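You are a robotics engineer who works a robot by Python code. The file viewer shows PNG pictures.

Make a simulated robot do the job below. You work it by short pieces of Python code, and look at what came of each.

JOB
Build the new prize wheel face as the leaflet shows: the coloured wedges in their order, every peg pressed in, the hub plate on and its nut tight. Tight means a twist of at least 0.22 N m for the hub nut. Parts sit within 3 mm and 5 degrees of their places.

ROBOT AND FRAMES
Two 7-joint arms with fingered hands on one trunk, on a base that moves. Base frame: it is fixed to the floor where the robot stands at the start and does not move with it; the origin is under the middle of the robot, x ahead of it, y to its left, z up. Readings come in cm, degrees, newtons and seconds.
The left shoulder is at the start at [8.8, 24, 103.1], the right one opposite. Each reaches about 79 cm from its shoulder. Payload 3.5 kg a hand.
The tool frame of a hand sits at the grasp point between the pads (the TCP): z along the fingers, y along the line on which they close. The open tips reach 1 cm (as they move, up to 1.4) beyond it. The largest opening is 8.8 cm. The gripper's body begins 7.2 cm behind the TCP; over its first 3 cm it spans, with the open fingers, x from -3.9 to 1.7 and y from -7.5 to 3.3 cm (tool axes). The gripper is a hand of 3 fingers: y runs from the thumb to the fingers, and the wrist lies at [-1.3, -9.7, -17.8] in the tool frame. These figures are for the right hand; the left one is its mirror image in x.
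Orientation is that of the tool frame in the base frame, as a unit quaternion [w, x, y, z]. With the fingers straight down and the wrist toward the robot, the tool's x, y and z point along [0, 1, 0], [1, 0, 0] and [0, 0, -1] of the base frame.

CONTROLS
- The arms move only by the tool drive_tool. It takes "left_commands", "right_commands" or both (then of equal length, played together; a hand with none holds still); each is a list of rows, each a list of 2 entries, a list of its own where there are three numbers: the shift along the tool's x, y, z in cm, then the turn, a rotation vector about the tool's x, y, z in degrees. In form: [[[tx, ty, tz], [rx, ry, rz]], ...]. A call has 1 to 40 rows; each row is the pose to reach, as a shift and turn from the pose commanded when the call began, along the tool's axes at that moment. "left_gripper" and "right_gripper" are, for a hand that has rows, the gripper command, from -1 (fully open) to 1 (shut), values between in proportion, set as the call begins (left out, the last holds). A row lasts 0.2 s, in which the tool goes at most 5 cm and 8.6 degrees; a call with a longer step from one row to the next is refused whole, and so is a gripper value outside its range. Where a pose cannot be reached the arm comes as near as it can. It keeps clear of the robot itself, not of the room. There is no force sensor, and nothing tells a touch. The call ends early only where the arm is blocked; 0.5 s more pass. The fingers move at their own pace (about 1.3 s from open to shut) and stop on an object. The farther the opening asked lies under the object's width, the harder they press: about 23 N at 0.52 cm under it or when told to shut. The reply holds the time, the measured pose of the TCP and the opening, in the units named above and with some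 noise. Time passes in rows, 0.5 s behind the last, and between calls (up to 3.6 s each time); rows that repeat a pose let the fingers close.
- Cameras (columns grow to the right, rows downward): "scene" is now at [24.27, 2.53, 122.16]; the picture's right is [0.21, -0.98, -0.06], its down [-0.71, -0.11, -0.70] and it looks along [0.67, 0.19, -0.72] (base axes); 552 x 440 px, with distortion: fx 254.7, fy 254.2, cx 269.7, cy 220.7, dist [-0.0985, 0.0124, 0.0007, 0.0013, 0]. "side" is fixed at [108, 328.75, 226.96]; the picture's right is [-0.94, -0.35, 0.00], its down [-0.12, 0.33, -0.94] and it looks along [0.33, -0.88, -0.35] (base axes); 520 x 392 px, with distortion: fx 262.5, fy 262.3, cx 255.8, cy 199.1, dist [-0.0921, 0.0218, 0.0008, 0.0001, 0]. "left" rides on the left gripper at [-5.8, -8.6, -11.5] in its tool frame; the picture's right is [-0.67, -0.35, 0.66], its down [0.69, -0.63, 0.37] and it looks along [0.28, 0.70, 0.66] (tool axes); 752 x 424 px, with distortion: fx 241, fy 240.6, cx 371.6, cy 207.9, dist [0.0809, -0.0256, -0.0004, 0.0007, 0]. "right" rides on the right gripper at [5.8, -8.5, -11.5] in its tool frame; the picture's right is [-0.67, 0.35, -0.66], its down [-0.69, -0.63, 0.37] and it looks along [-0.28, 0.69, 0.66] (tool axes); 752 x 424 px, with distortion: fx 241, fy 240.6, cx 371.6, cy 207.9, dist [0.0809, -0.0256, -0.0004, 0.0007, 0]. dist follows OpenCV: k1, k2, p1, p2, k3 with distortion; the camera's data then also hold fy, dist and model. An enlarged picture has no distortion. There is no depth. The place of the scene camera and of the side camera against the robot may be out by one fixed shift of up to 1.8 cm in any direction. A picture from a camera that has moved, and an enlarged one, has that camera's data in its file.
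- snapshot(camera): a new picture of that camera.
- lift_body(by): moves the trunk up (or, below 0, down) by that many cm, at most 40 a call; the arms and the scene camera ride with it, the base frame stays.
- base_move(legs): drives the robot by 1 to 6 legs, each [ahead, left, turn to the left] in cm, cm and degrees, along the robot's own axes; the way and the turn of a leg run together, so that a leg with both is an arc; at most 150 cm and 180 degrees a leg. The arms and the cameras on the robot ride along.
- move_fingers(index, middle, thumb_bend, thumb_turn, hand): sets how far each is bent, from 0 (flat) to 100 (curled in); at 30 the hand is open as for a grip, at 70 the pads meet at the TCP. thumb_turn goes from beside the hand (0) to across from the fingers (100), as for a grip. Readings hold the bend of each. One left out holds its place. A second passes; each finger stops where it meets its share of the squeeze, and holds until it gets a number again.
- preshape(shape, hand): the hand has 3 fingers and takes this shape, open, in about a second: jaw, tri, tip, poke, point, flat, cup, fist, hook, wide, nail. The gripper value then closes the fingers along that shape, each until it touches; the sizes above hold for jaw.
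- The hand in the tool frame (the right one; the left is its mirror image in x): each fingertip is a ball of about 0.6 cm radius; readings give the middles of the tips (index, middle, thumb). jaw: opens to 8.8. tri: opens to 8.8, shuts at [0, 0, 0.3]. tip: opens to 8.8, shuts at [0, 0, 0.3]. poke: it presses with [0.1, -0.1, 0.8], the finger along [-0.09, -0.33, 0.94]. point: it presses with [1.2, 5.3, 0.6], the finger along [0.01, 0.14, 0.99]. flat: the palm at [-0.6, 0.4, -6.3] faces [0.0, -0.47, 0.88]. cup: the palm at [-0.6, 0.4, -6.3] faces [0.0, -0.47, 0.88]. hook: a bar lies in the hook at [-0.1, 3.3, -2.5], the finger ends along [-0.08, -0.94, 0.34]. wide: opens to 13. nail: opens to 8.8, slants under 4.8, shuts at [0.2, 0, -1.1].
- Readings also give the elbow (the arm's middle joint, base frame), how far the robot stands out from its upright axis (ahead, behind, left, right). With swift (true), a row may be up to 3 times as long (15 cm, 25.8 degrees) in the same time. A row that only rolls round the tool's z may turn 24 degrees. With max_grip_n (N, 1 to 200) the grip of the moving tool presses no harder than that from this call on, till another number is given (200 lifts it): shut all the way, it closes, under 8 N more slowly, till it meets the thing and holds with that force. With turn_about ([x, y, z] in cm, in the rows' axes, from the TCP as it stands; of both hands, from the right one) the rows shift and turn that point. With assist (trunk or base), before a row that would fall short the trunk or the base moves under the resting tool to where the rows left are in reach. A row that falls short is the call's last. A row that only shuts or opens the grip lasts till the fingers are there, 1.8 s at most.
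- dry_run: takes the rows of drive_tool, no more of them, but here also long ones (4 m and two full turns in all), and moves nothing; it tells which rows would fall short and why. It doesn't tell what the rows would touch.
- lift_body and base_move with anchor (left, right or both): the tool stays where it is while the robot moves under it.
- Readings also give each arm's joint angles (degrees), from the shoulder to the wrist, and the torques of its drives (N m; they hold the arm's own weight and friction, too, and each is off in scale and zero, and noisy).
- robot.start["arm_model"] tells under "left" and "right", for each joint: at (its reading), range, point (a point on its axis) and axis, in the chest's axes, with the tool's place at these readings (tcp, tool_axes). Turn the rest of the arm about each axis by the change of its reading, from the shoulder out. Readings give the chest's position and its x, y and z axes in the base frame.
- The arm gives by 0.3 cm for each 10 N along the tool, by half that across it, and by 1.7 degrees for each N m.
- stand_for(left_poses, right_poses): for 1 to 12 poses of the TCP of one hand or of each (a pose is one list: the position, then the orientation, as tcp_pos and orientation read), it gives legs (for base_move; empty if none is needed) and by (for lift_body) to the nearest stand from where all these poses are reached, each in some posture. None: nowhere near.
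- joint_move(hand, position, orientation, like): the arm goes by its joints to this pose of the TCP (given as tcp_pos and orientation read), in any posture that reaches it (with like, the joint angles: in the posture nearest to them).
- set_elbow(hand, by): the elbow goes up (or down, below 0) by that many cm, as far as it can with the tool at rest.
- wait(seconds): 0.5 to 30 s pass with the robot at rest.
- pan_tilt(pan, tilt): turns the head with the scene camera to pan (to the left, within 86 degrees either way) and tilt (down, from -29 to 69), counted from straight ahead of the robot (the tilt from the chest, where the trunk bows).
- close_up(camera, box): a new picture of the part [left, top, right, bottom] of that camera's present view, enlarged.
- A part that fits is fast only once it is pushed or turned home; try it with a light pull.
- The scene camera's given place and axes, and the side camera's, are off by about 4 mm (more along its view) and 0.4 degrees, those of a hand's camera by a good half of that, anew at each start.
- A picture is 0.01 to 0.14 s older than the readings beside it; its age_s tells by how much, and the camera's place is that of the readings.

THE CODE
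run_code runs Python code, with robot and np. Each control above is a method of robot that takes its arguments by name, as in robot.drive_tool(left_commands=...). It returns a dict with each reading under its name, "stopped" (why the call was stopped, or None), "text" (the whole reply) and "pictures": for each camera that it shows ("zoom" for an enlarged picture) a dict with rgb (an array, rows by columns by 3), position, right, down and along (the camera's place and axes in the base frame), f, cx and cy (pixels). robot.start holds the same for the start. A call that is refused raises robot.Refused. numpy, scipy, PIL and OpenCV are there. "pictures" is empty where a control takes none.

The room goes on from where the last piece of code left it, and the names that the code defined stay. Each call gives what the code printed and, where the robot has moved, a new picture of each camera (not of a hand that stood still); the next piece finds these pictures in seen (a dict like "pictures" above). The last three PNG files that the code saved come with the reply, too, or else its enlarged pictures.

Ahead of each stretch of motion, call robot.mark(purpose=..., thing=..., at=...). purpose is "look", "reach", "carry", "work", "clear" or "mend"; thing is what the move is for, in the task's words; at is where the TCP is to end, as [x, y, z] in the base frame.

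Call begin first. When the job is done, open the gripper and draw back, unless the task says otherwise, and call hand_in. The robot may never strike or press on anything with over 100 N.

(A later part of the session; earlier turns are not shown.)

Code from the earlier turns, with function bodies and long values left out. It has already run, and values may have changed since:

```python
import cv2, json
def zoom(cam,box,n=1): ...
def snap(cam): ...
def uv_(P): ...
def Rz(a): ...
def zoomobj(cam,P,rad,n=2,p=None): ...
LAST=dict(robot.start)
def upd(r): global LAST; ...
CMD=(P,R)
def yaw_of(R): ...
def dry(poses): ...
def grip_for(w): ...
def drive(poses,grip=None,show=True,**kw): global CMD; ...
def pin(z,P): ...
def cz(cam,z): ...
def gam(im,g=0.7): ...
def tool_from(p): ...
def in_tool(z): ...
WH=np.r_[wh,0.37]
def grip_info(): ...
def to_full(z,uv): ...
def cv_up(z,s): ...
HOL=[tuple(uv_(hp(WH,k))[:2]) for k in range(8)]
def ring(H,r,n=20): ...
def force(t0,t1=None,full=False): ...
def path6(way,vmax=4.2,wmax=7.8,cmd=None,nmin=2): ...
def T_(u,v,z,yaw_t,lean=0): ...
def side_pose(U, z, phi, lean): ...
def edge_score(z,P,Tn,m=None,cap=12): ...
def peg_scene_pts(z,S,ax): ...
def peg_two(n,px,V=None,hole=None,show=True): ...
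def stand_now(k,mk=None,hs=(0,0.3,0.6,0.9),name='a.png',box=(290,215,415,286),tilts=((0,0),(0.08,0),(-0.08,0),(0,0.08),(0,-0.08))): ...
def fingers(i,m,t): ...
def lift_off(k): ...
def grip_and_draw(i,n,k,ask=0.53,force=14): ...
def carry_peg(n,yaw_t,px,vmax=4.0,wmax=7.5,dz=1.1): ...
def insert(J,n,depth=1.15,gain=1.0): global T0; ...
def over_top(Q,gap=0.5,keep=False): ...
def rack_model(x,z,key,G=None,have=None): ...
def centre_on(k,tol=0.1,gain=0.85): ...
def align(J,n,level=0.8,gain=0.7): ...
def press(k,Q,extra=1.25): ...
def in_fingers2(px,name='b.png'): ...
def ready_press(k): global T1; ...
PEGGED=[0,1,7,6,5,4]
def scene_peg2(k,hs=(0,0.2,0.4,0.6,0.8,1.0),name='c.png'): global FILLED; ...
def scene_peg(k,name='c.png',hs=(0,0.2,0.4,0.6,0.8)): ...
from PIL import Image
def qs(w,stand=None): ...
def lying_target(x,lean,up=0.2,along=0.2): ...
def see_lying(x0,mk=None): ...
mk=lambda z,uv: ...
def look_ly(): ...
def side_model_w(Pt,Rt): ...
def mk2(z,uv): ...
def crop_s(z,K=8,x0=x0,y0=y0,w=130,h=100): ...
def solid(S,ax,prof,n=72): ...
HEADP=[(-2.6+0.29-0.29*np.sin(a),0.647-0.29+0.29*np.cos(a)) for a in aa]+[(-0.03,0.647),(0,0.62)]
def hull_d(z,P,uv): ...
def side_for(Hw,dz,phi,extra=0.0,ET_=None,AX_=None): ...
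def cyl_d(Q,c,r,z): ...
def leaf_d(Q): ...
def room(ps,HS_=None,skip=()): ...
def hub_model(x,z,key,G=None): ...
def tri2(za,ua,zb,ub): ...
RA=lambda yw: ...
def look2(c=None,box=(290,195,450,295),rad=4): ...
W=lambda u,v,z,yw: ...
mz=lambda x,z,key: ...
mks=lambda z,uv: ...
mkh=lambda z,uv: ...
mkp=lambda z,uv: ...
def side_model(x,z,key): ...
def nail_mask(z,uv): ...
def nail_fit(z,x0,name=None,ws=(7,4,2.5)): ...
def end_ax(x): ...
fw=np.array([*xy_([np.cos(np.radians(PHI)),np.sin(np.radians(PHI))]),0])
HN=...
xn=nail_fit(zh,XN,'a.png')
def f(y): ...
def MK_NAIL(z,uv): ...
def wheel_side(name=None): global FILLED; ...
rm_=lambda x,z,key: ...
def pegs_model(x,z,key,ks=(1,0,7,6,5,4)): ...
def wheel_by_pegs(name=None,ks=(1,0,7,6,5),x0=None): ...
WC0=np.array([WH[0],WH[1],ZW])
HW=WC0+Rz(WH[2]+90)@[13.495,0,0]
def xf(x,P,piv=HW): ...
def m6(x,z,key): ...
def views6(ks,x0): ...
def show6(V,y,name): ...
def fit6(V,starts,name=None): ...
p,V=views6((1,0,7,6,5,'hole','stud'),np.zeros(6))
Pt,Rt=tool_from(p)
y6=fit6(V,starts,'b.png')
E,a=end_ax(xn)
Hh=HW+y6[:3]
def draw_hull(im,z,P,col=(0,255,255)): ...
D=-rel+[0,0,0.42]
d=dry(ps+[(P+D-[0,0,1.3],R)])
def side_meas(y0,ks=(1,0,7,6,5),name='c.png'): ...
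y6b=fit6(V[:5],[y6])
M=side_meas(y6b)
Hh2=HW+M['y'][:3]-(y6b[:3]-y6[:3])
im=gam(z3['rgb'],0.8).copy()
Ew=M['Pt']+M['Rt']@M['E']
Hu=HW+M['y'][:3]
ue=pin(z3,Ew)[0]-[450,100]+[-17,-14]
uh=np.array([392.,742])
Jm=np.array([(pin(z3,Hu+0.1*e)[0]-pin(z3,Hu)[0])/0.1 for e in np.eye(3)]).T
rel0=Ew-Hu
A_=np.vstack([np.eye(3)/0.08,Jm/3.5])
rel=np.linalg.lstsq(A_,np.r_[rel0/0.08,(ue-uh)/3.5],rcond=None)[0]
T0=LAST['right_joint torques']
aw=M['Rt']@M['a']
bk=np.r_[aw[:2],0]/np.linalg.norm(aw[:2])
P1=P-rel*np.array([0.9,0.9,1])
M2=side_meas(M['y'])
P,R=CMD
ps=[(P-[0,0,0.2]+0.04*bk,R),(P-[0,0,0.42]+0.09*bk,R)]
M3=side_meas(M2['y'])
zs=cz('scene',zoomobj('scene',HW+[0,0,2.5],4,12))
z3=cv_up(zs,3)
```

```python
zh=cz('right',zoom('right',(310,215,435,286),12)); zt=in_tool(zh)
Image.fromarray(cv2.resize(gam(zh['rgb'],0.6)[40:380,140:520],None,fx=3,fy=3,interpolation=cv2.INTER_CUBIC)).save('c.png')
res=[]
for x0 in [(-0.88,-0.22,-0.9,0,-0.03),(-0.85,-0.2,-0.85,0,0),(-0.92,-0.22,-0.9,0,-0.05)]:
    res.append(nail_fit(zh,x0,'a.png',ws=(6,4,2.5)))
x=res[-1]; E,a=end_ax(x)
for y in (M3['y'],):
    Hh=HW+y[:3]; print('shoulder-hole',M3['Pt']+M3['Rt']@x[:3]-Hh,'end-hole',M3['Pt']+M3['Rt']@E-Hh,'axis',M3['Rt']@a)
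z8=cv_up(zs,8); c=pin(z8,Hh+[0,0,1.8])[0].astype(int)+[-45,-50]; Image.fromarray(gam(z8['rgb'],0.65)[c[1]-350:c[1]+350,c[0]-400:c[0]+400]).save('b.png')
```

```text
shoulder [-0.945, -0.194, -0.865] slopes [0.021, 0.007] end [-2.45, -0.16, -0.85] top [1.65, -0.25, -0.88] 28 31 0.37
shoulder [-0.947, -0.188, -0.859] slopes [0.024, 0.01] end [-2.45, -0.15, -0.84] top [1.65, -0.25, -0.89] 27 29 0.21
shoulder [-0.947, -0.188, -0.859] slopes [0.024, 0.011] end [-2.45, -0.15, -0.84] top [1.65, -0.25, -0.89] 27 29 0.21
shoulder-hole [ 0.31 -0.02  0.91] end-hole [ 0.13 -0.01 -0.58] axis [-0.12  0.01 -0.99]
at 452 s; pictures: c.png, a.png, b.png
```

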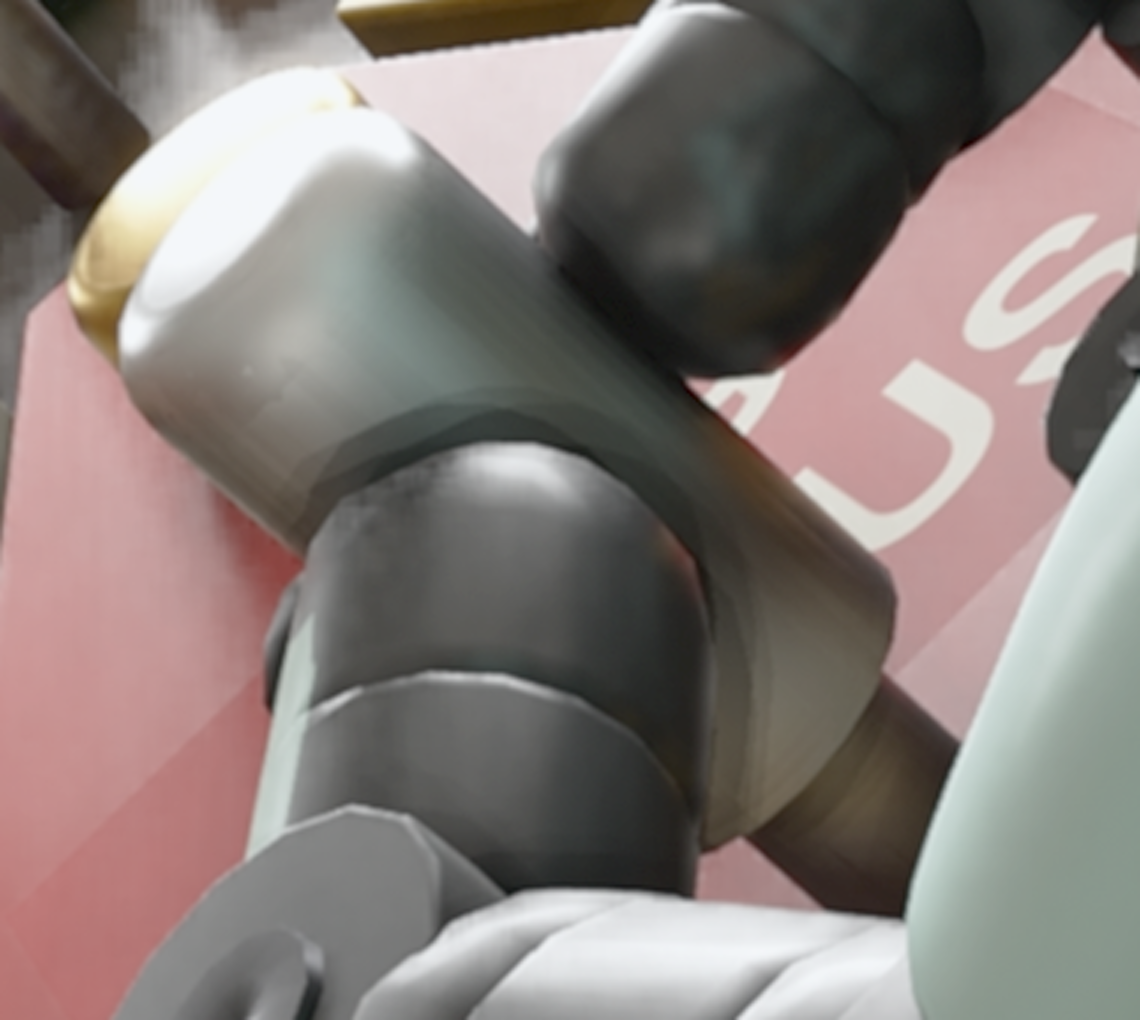

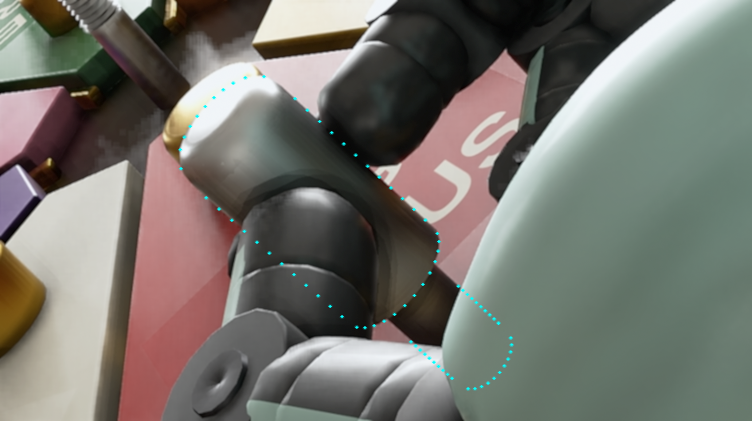

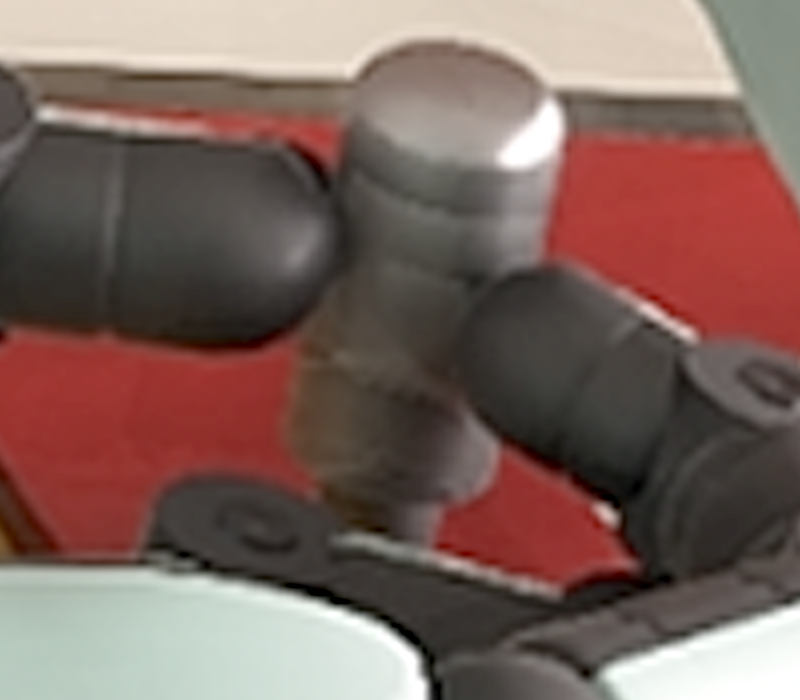

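```python
xn=x.copy(); P,R=CMD
ps=[(P+[-0.17,0.01,0.03],R),(P+[-0.33,0.02,0.0],R),(P+[-0.35,0.02,-0.15],R)]
r=drive(ps,show=False); grip_info(); print('force',force(T0)[0])
zh=cz('right',zoom('right',(310,215,435,286),12))
for x0 in [xn+[0,0,0.08,0,0.08],xn+[-0.15,0,0.08,0,0.08]]: x=nail_fit(zh,x0,'a.png',ws=(9,6,4,2.5))
zs=cz('scene',zoomobj('scene',HW+[0,0,2.5],4,12))
z8=cv_up(zs,8); c=pin(z8,Hh+[0,0,1.8])[0].astype(int)+[-45,-50]; Image.fromarray(gam(z8['rgb'],0.65)[c[1]-350:c[1]+350,c[0]-400:c[0]+400]).save('b.png')
Image.fromarray(cv2.resize(gam(zh['rgb'],0.6)[40:380,140:520],None,fx=2,fy=2,interpolation=cv2.INTER_CUBIC)).save('c.png')
```

```text
TEXT: ["right joints allow a turn about the tool's z of: [100.0, -20.0]"]
z 80.58 cmd 80.52 w 0.74 [[0.36, 0.77, -1.12], [-0.67, -0.38, -4.74], [0.45, -1.25, -1.19]] [74.0, 99.0, 50.0, 100.0]
force [-0.21  0.59  4.65]
shoulder [-0.774, -0.244, -0.695] slopes [-0.026, 0.107] end [-2.26, -0.28, -0.54] top [1.81, -0.18, -0.97] 26 31 0.38
shoulder [-0.937, -0.55, -1.011] slopes [-0.246, -0.139] end [-2.38, -0.9, -1.21] top [1.57, 0.07, -0.66] 15 23 0.72
at 453 s; pictures: scene, right, side, a.png, b.png, c.png
```

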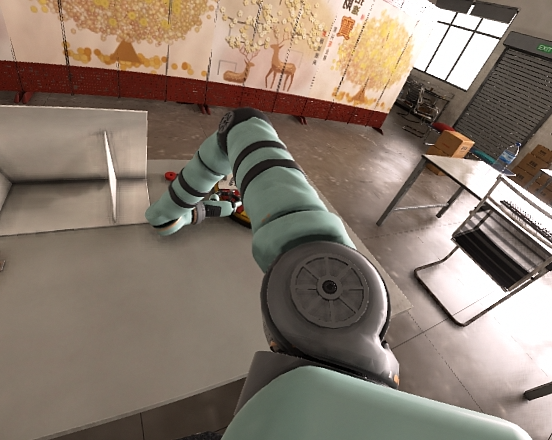

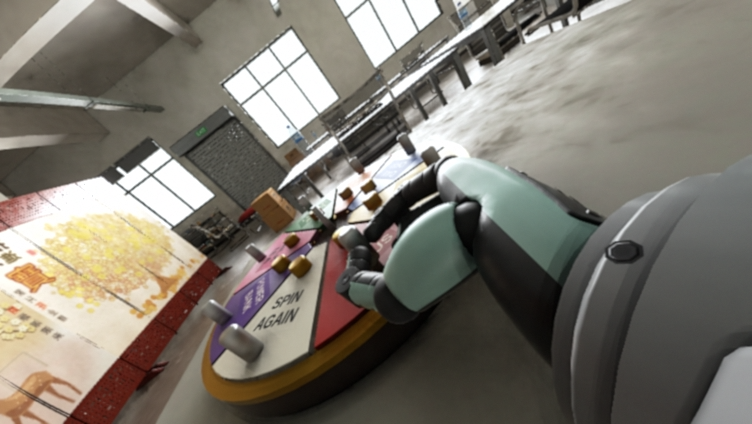

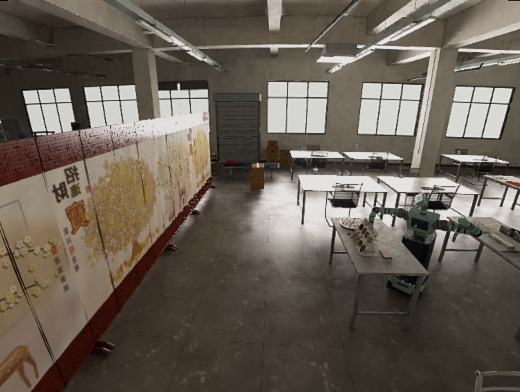

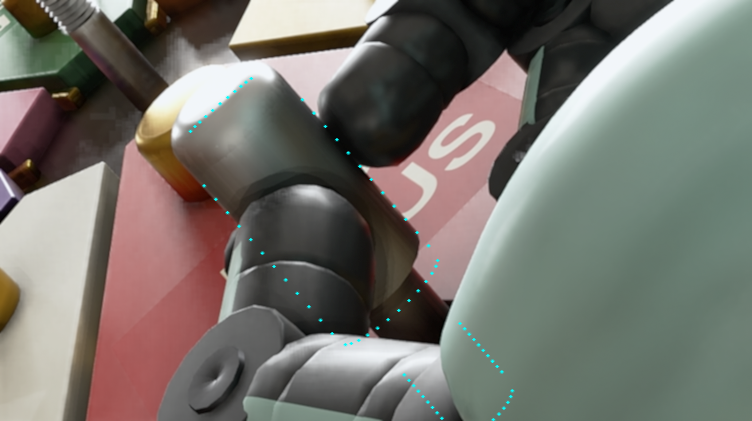

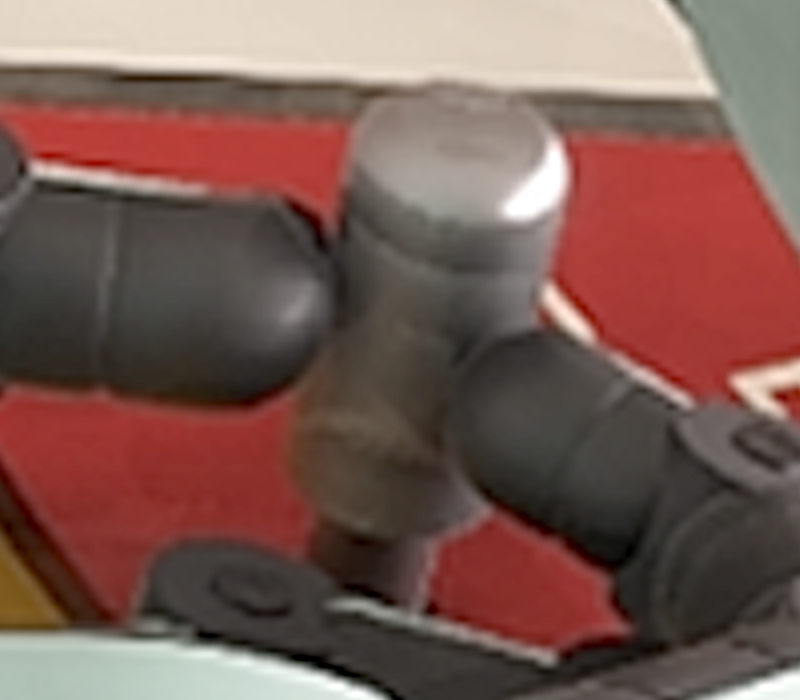

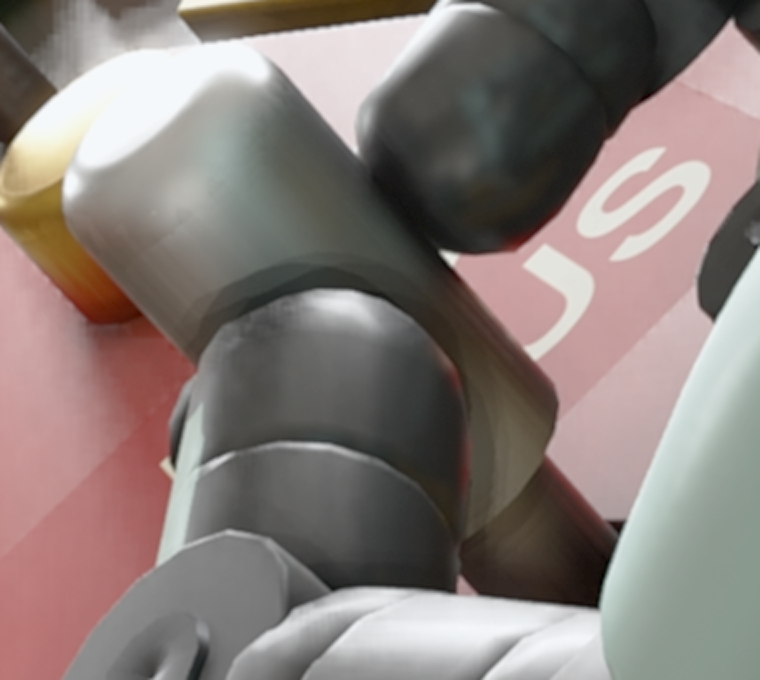

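```python
robot.mark(purpose='work',thing='peg',at=[float(v) for v in CMD[0]])
r=drive([CMD],grip=grip_for(1.5),show=False); grip_info(); print('force',force(T0)[0])
def look3():
    zh=cz('right',zoom('right',(310,215,435,286),12)); zs=cz('scene',zoomobj('scene',HW+[0,0,2.5],4,12))
    z8=cv_up(zs,8); c=pin(z8,Hh+[0,0,1.8])[0].astype(int)+[-45,-50]; Image.fromarray(gam(z8['rgb'],0.65)[c[1]-350:c[1]+350,c[0]-400:c[0]+400]).save('b.png')
    Image.fromarray(cv2.resize(gam(zh['rgb'],0.6)[20:400,120:540],None,fx=2,fy=2,interpolation=cv2.INTER_CUBIC)).save('c.png'); return zh,zs
zh,zs=look3()
```

```text
TEXT: ["right joints allow a turn about the tool's z of: [100.0, -20.0]"]
z 80.37 cmd 80.52 w 1.6 [[0.2, 1.42, -1.02], [-0.73, -0.31, -4.1], [0.2, -1.44, -1.17]] [72.0, 94.0, 50.0, 100.0]
force [0.1  0.57 0.67]
at 454 s; pictures: scene, right, side, b.png, c.png
```

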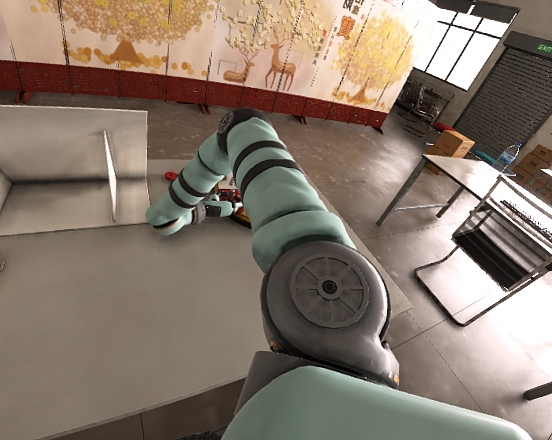

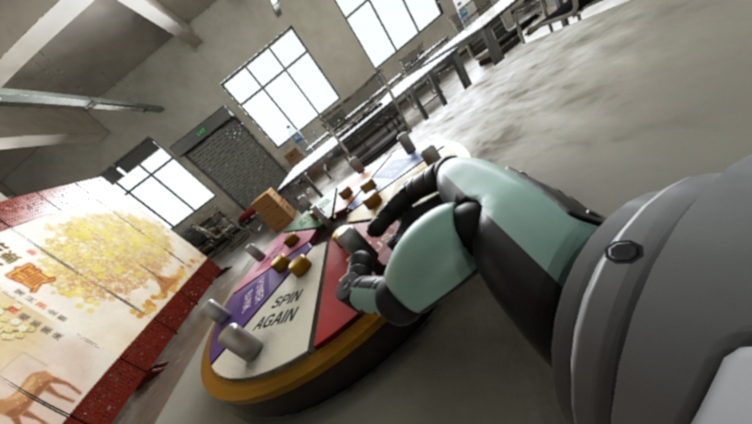

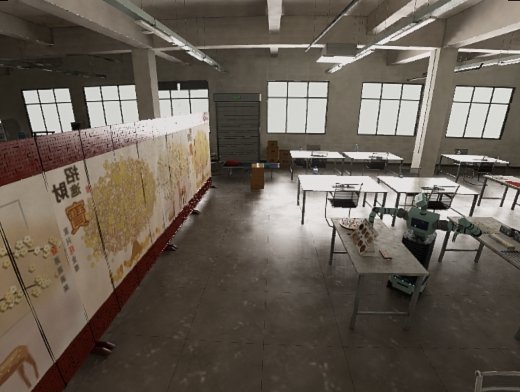

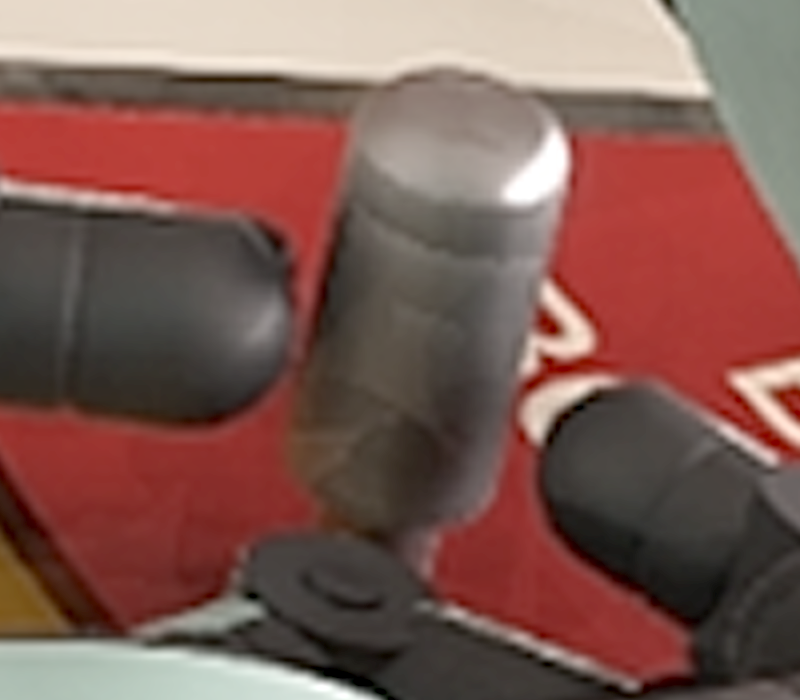

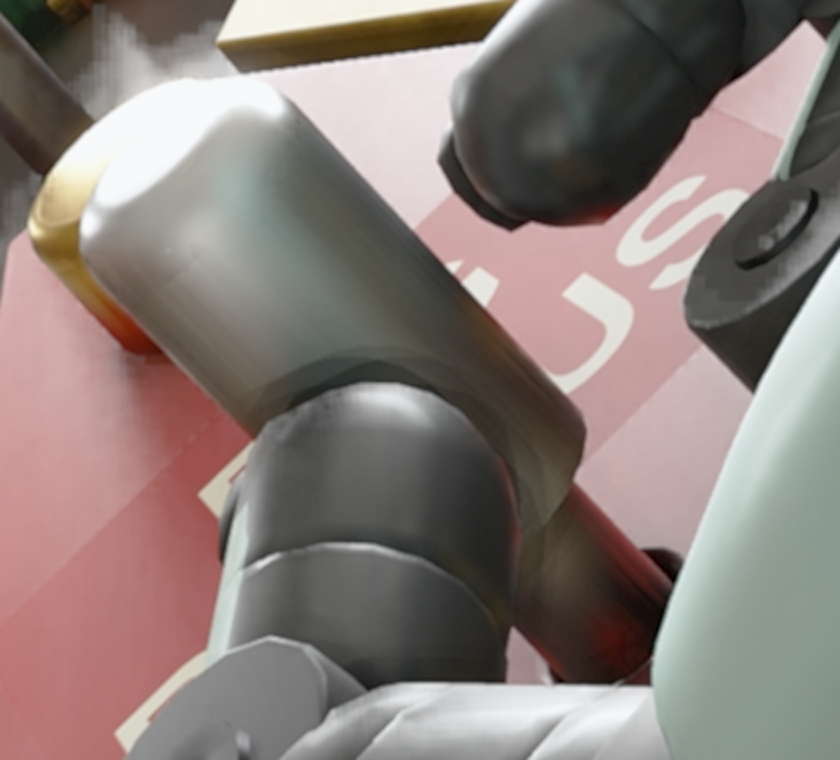

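```python
P,R=CMD; H3=np.array(HOL[2])
HN2=[([0.2,2.1,-1.0],0.7),([0.2,-2.1,-1.1],0.7),([-0.9,0.5,-3],1.3)]+HN[2:]
def peg_room(ps,HS_):
    return min(round(float(cyl_d(np.array([uv_(P+R@np.array(t,float)) for P,R in ps]),H3,0.7,83.0).min()-rad),1) for t,rad in HS_)
b1=(P-1.2*fw+[0,0,0.3],R); b2=(P-3.0*fw+[0,0,1.5],R)
c={}
c['a']=[b1,b2,T_(85.5,-20.5,85.3,-124,-52),T_(86.5,-21,86.3,-100,-16),T_(*H3,86.0,-72,0)]
c['b']=[b1,b2,T_(85,-18.5,85.3,-122,-52),T_(85.5,-18,86.3,-100,-16),T_(*H3,86.0,-72,0)]
c['c']=[b1,b2,T_(85,-18.5,85.3,-122,-52),T_(85.5,-18,86.3,-105,-16),T_(*H3,86.0,-85,0)]
for k,w in c.items():
    ps=path6(w,vmax=3.0); d=dry(ps+[T_(*H3,81.5,yaw_of(w[-1][1])-18,0)]); print(k,len(ps),d[:30],d[d.find('(row'):][:70],{a:b[0] for a,b in room(ps,HN2).items()},peg_room(ps,HN2))
Image.fromarray(zh['rgb'][:50,:50]).save('r.png')
```

```text
a 17 every row is in reach h {'table': 0.8, 'leaf': 2.8, 'hub': 2.1, 'wheel': -0.2, 'knobs': 5.9, 'stud': 11.3, 'pegs': 5.8} 1.3
b 17 every row is in reach h {'table': 0.8, 'leaf': 2.8, 'hub': 2.1, 'wheel': -0.2, 'knobs': 5.9, 'stud': 11.3, 'pegs': 5.8} 1.3
c 15 every row is in reach h {'table': 0.9, 'leaf': 2.9, 'hub': 2.1, 'wheel': -0.1, 'knobs': 5.9, 'stud': 11.3, 'pegs': 5.8} 1.4
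at 454 s; pictures: scene, side, r.png
```

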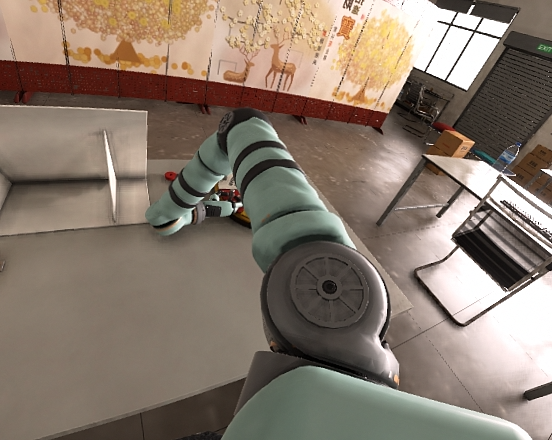

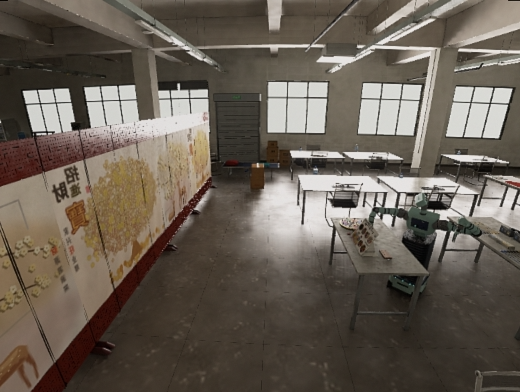

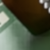

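```python
PEGGED.append(2)
ps=path6(c['a'],vmax=3.0); ps=[(P-0.3*fw+[0,0,0.1],R)]+ps
robot.mark(purpose='work',thing='peg',at=[float(v) for v in HW+[0,0,3.4]])
r=drive(ps,grip=grip_for(2.8),show=False); grip_info()
r=upd(robot.preshape(shape='poke',hand='right')); grip_info()
zh,zs=look2(c=HW+[0,0,3],box=(260,195,450,310))
```

```text
TEXT: ["right joints allow a turn about the tool's z of: [270.0, -90.0]"]
z 85.91 cmd 86.0 w 2.71 [[0.06, 1.98, -1.05], [-0.65, -0.31, -4.0], [0.14, -1.99, -1.13]] [68.0, 93.0, 50.0, 100.0]
z 85.93 cmd 86.0 w 0.01 [[0.21, 0.43, 0.39], [-0.83, -0.38, -3.75], [0.97, 0.08, -3.01]] [67.0, 91.0, 100.0, 92.0]
at 459 s; pictures: scene, right, side, a.png, b.png
```

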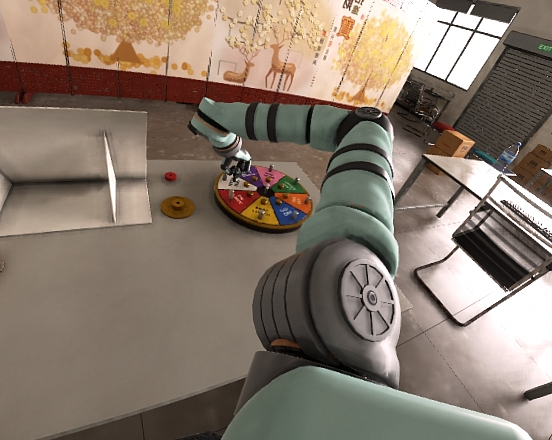

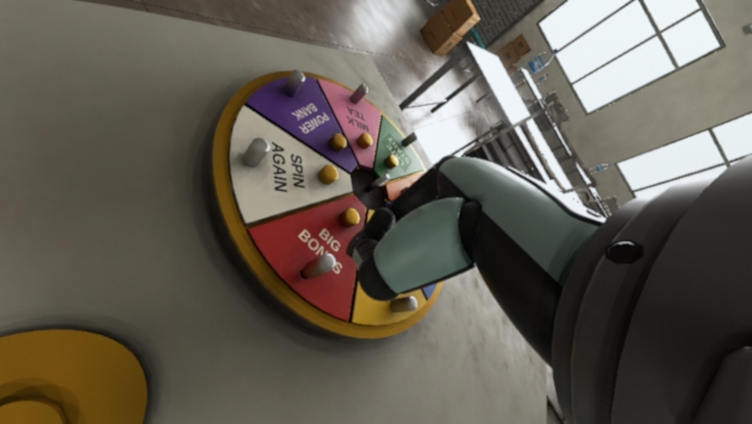

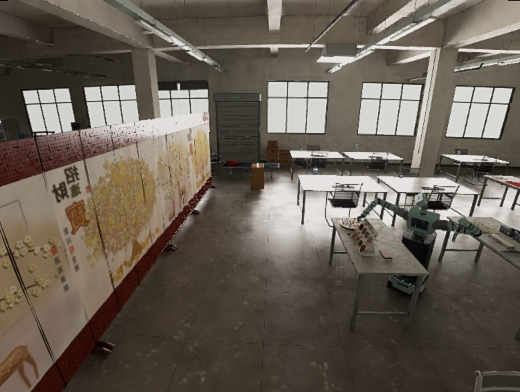

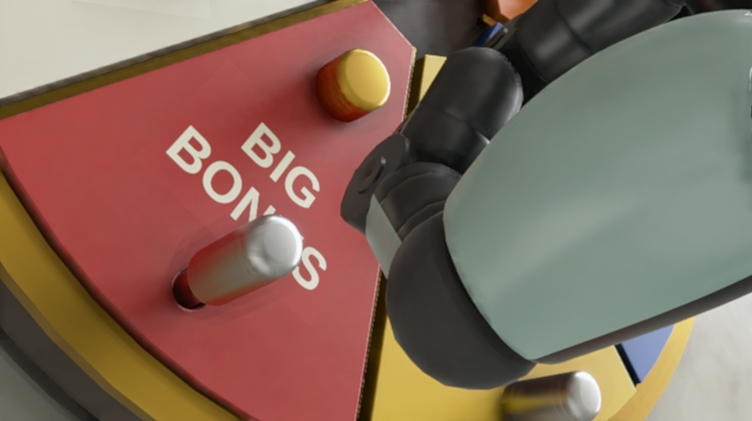

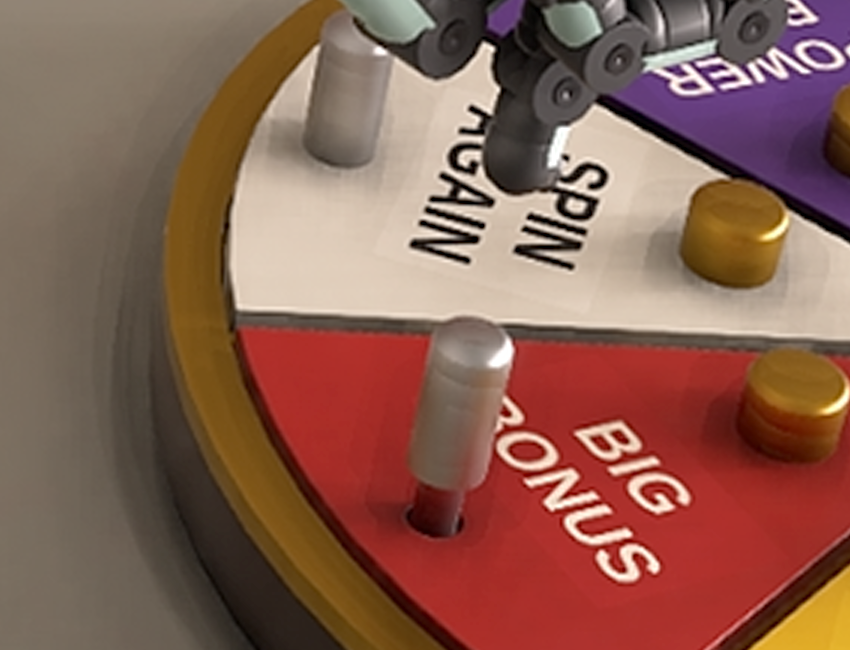

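```python
Mp=np.ones((424,752),np.uint8); cv2.fillPoly(Mp,[np.array([(752,155),(690,175),(640,195),(600,210),(560,192),(500,162),(455,151),(428,162),(388,195),(370,204),(343,245),(354,270),(360,295),(385,303),(430,288),(478,270),(497,307),(547,367),(553,424),(752,424)],np.int32)],0)
def MK_POKE(z,uv):
    u=np.round(to_full(z,uv)).astype(int); return Mp[u[:,1].clip(0,423),u[:,0].clip(0,751)]>0
Q3=stand_now(2,mk=MK_POKE,hs=(0.9,1.1,1.3),box=(255,228,380,299),name='a.png')
r=robot.snapshot(camera='right'); print(LAST['right_fingertips'], LAST['time_s'])
```

```text
wheel [97.81, -6.146, 32.208, 78.391] 154 147 0.39 [147, 147, 147, 104, 103, 103, 103, 103, 103, 103, 103]
scene on wheel [ 0.07  0.24 -0.33  0.04  0.06 -0.  ] 144 138 0.26
[(69.3, [0.06, -0.04, 1.03, -0.05, 0.02]), (69.3, [0.06, -0.04, 1.03, -0.05, 0.02]), (69.3, [0.06, -0.04, 1.03, -0.05, 0.02])]
shoulder-hole [0.065, -0.037, 1.034] tilt [-2.9, 1.0] 97 90 0.49
top in tool [0.14 0.17 3.22] axis in tool [-0.03 -0.05  1.  ]
[[0.21, 0.43, 0.39], [-0.83, -0.38, -3.75], [0.97, 0.08, -3.01]] 459.5
at 459 s; pictures: a.png
```

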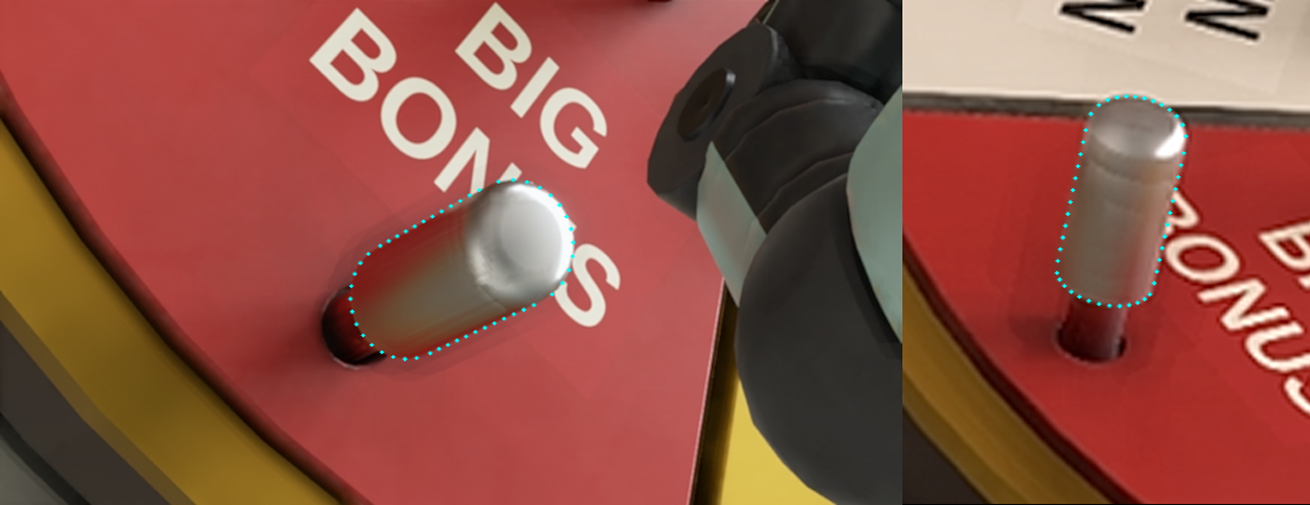

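```python
P,R=CMD; e=R@[-0.04,-0.08,0]
r=drive([(P+0.6*e-[0,0,0.9],R),(P+e-[0,0,1.6],R),(P+e-[0,0,1.9],R)],show=False); grip_info(); T1=LAST['right_joint torques']
zs=cz('scene',zoomobj('scene',HW+[0,0,3],4,12)); z4=cv_up(zs,5); c_=pin(z4,HW+[0,0.3,2.8])[0].astype(int); Image.fromarray(gam(z4['rgb'],0.7)[c_[1]-400:c_[1]+400,c_[0]-400:c_[0]+400]).save('b.png')
zh=cz('right',zoom('right',(290,215,415,286),8)); Image.fromarray(gam(zh['rgb'],0.7)).save('a.png')
```

```text
TEXT: ["right joints allow a turn about the tool's z of: [260.0, -90.0]"]
z 84.11 cmd 84.1 w 0.01 [[0.23, 0.12, 0.3], [-0.66, -0.37, -3.8], [0.57, -0.21, -3.4]] [70.0, 93.0, 100.0, 100.0]
at 461 s; pictures: scene, right, side, b.png, a.png
```

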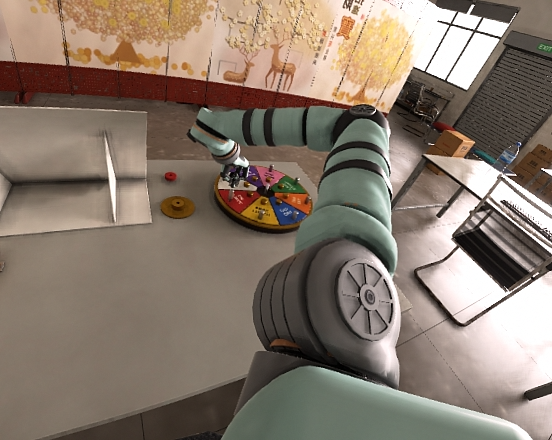

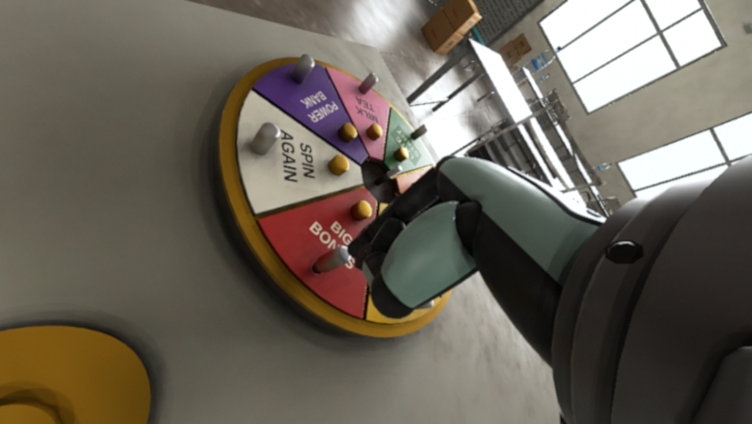

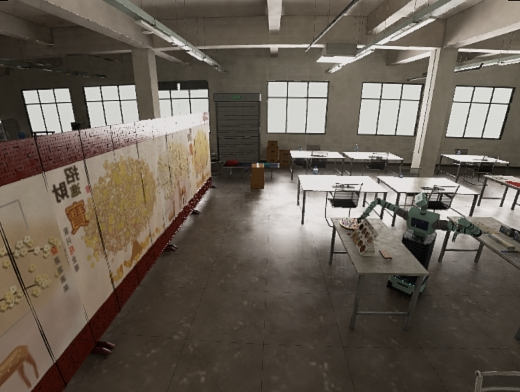

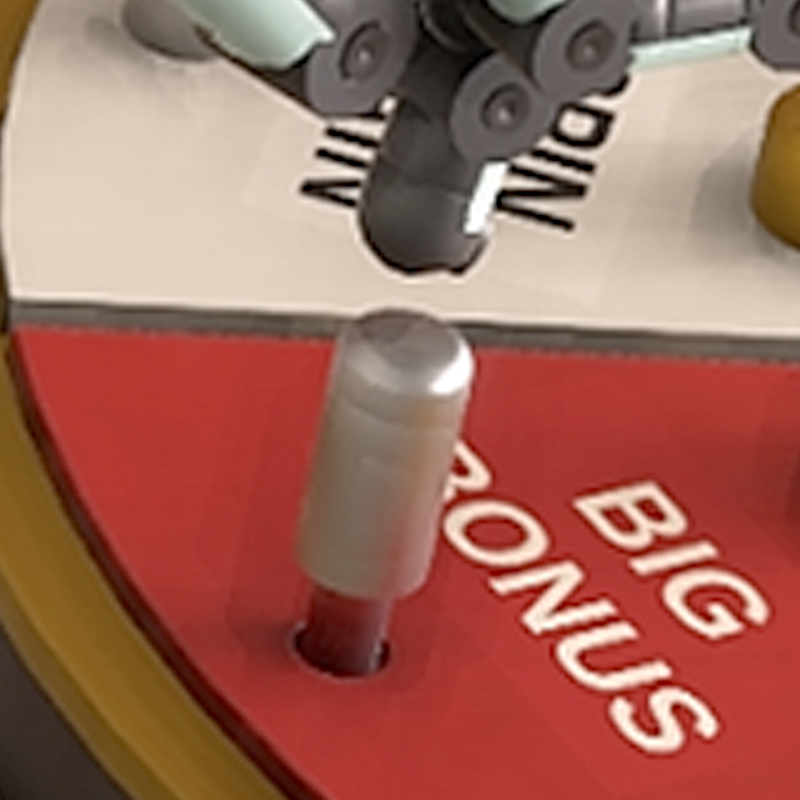

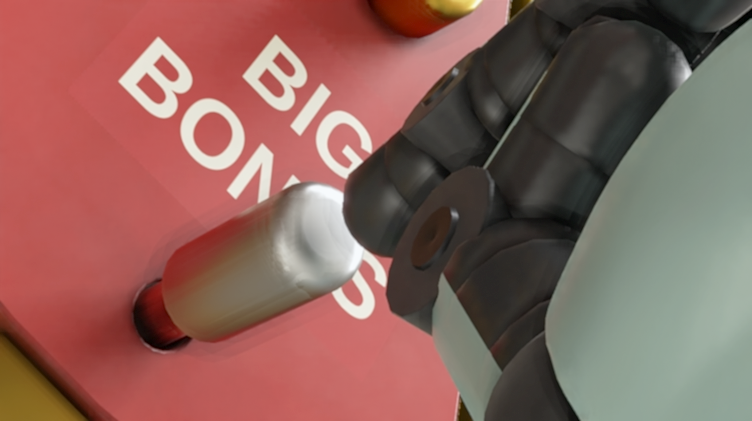

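```python
p=snap('right'); Pt,Rt=tool_from(p); print('tool',Pt,'cmd',CMD[0])
print('tip reading in hand picture',pin(in_tool(zh),[0.23,0.12,0.3]))
o=np.array([c_[0]-400,c_[1]-400])
a1,a2=tri2(zh,[398,203],z4,o+[422,211]); b1,b2=tri2(zh,[326,234],z4,o+[403,345])
print('ball',Rt.T@(a1-Pt),Rt.T@(a2-Pt)); print('top',Rt.T@(b1-Pt),Rt.T@(b2-Pt))
Q4=stand_now(2,mk=MK_POKE,hs=(0.9,1.1),box=(285,222,410,293),name='a.png')
```

```text
tool [90.55  5.22 84.05] cmd [90.49  5.18 84.1 ]
tip reading in hand picture [[374.69 208.96]]
ball [ 0.26 -0.   -0.23] [ 0.3  -0.23 -0.04]
top [0.18 0.1  1.25] [ 0.24 -0.19  1.47]
wheel [97.805, -6.222, 32.208, 78.302] 155 141 0.46 [141, 141, 141, 141, 102, 102, 102, 102, 102, 102, 102]
scene on wheel [ 0.08  0.31 -0.25  0.04  0.06  0.  ] 137 131 0.3
[(69.6, [0.08, -0.03, 1.03, -0.05, 0.01]), (69.6, [0.08, -0.03, 1.03, -0.05, 0.01]), (69.6, [0.08, -0.03, 1.03, -0.05, 0.01])]
shoulder-hole [0.075, -0.035, 1.029] tilt [-2.8, 0.7] 88 83 0.4
top in tool [0.16 0.22 1.33] axis in tool [-0.03 -0.05  1.  ]
at 461 s; pictures: a.png
```

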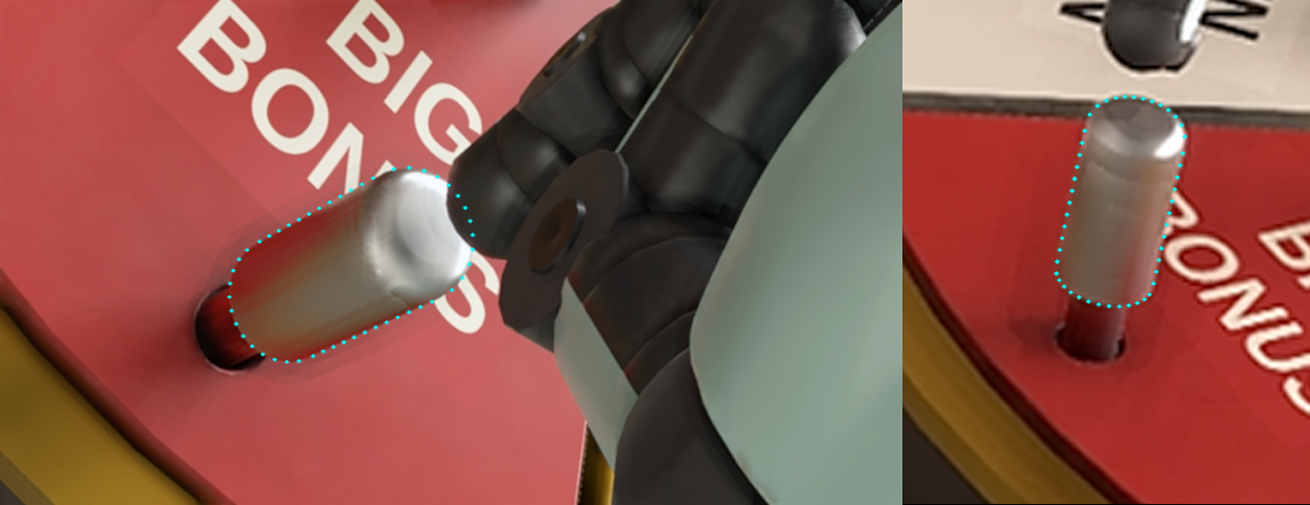

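```python
P,R=CMD; e=R@[-0.07,0.05,0]; up=np.r_[(Q4['H']-Q4['top'])[:2],0]*0.8; print(up)
ps=[(P+e+up*np.clip((d-0.95)/0.7,0,1)-[0,0,d],R) for d in (0.4,0.8,1.1,1.4,1.7)]
r=drive(ps,show=False); grip_info(); F=force(T1)[0]; print('force',F); x=scene_peg(2,'c.png')[0]
```

```text
[-0.16  0.05  0.  ]
TEXT: ["right joints allow a turn about the tool's z of: [300.0, -90.0]"]
z 82.79 cmd 82.4 w 0.01 [[0.2, -0.12, 0.18], [-0.66, -0.37, -3.8], [0.55, -0.24, -3.5]] [71.0, 93.0, 100.0, 100.0]
force [ 0.23 -0.69 11.99]
scene on wheel [ 0.11  0.37 -0.32  0.04  0.06 -0.  ] 136 129 0.33
scene peg red side 0.080 height 0.462 lean 2.8 49 47 0.36
at 462 s; pictures: scene, right, side, c.png
```

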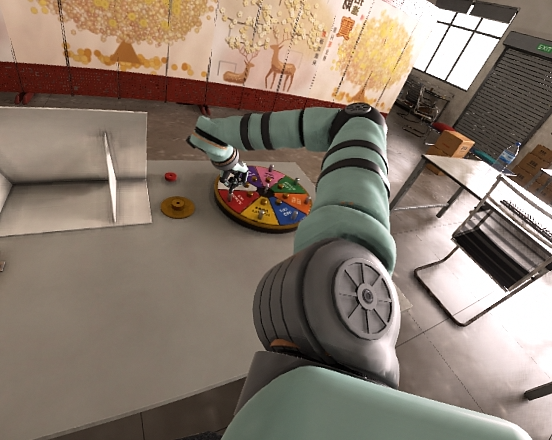

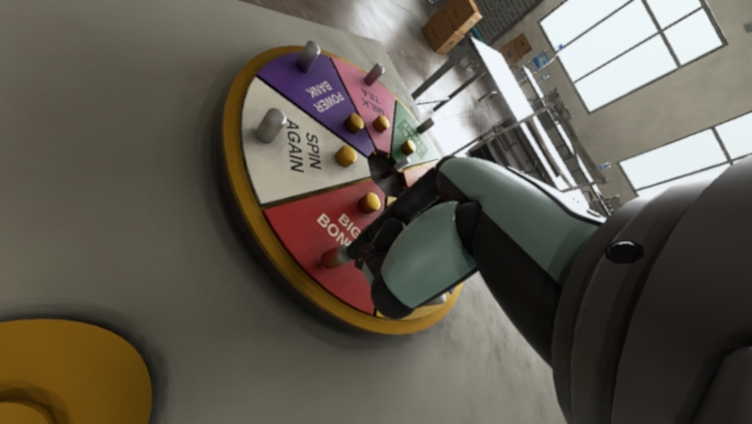

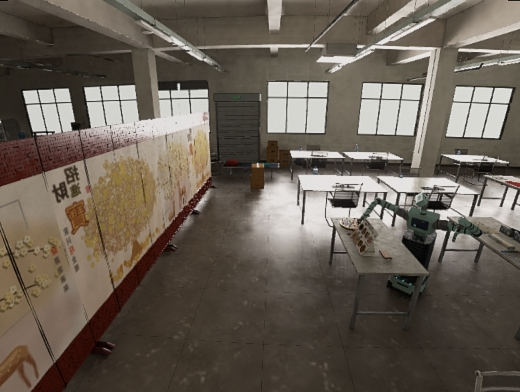

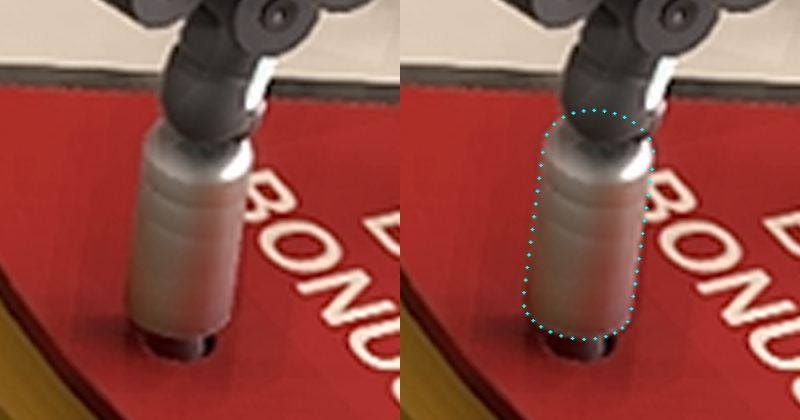

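```python
P,R=CMD; e=R@[0,0.16,0]
ps=[(P+0.7*e-[0,0,0.2],R),(P+e-[0,0,0.45],R),(P+e-[0,0,0.7],R)]
r=drive(ps,show=False); grip_info(); F=force(T1)[0]; print('force',F); x=scene_peg(2,'c.png')[0]
```

```text
TEXT: ["right joints allow a turn about the tool's z of: [260.0, -90.0]"]
z 82.19 cmd 81.7 w 0.01 [[0.2, -0.12, 0.18], [-0.66, -0.37, -3.8], [0.55, -0.33, -3.48]] [71.0, 93.0, 100.0, 100.0]
force [-0.09 -1.68 17.83]
scene on wheel [ 0.1   0.37 -0.33  0.04  0.06 -0.  ] 133 129 0.23
scene peg red side 0.041 height 0.010 lean 1.3 45 43 0.35
at 463 s; pictures: scene, right, side, c.png
```

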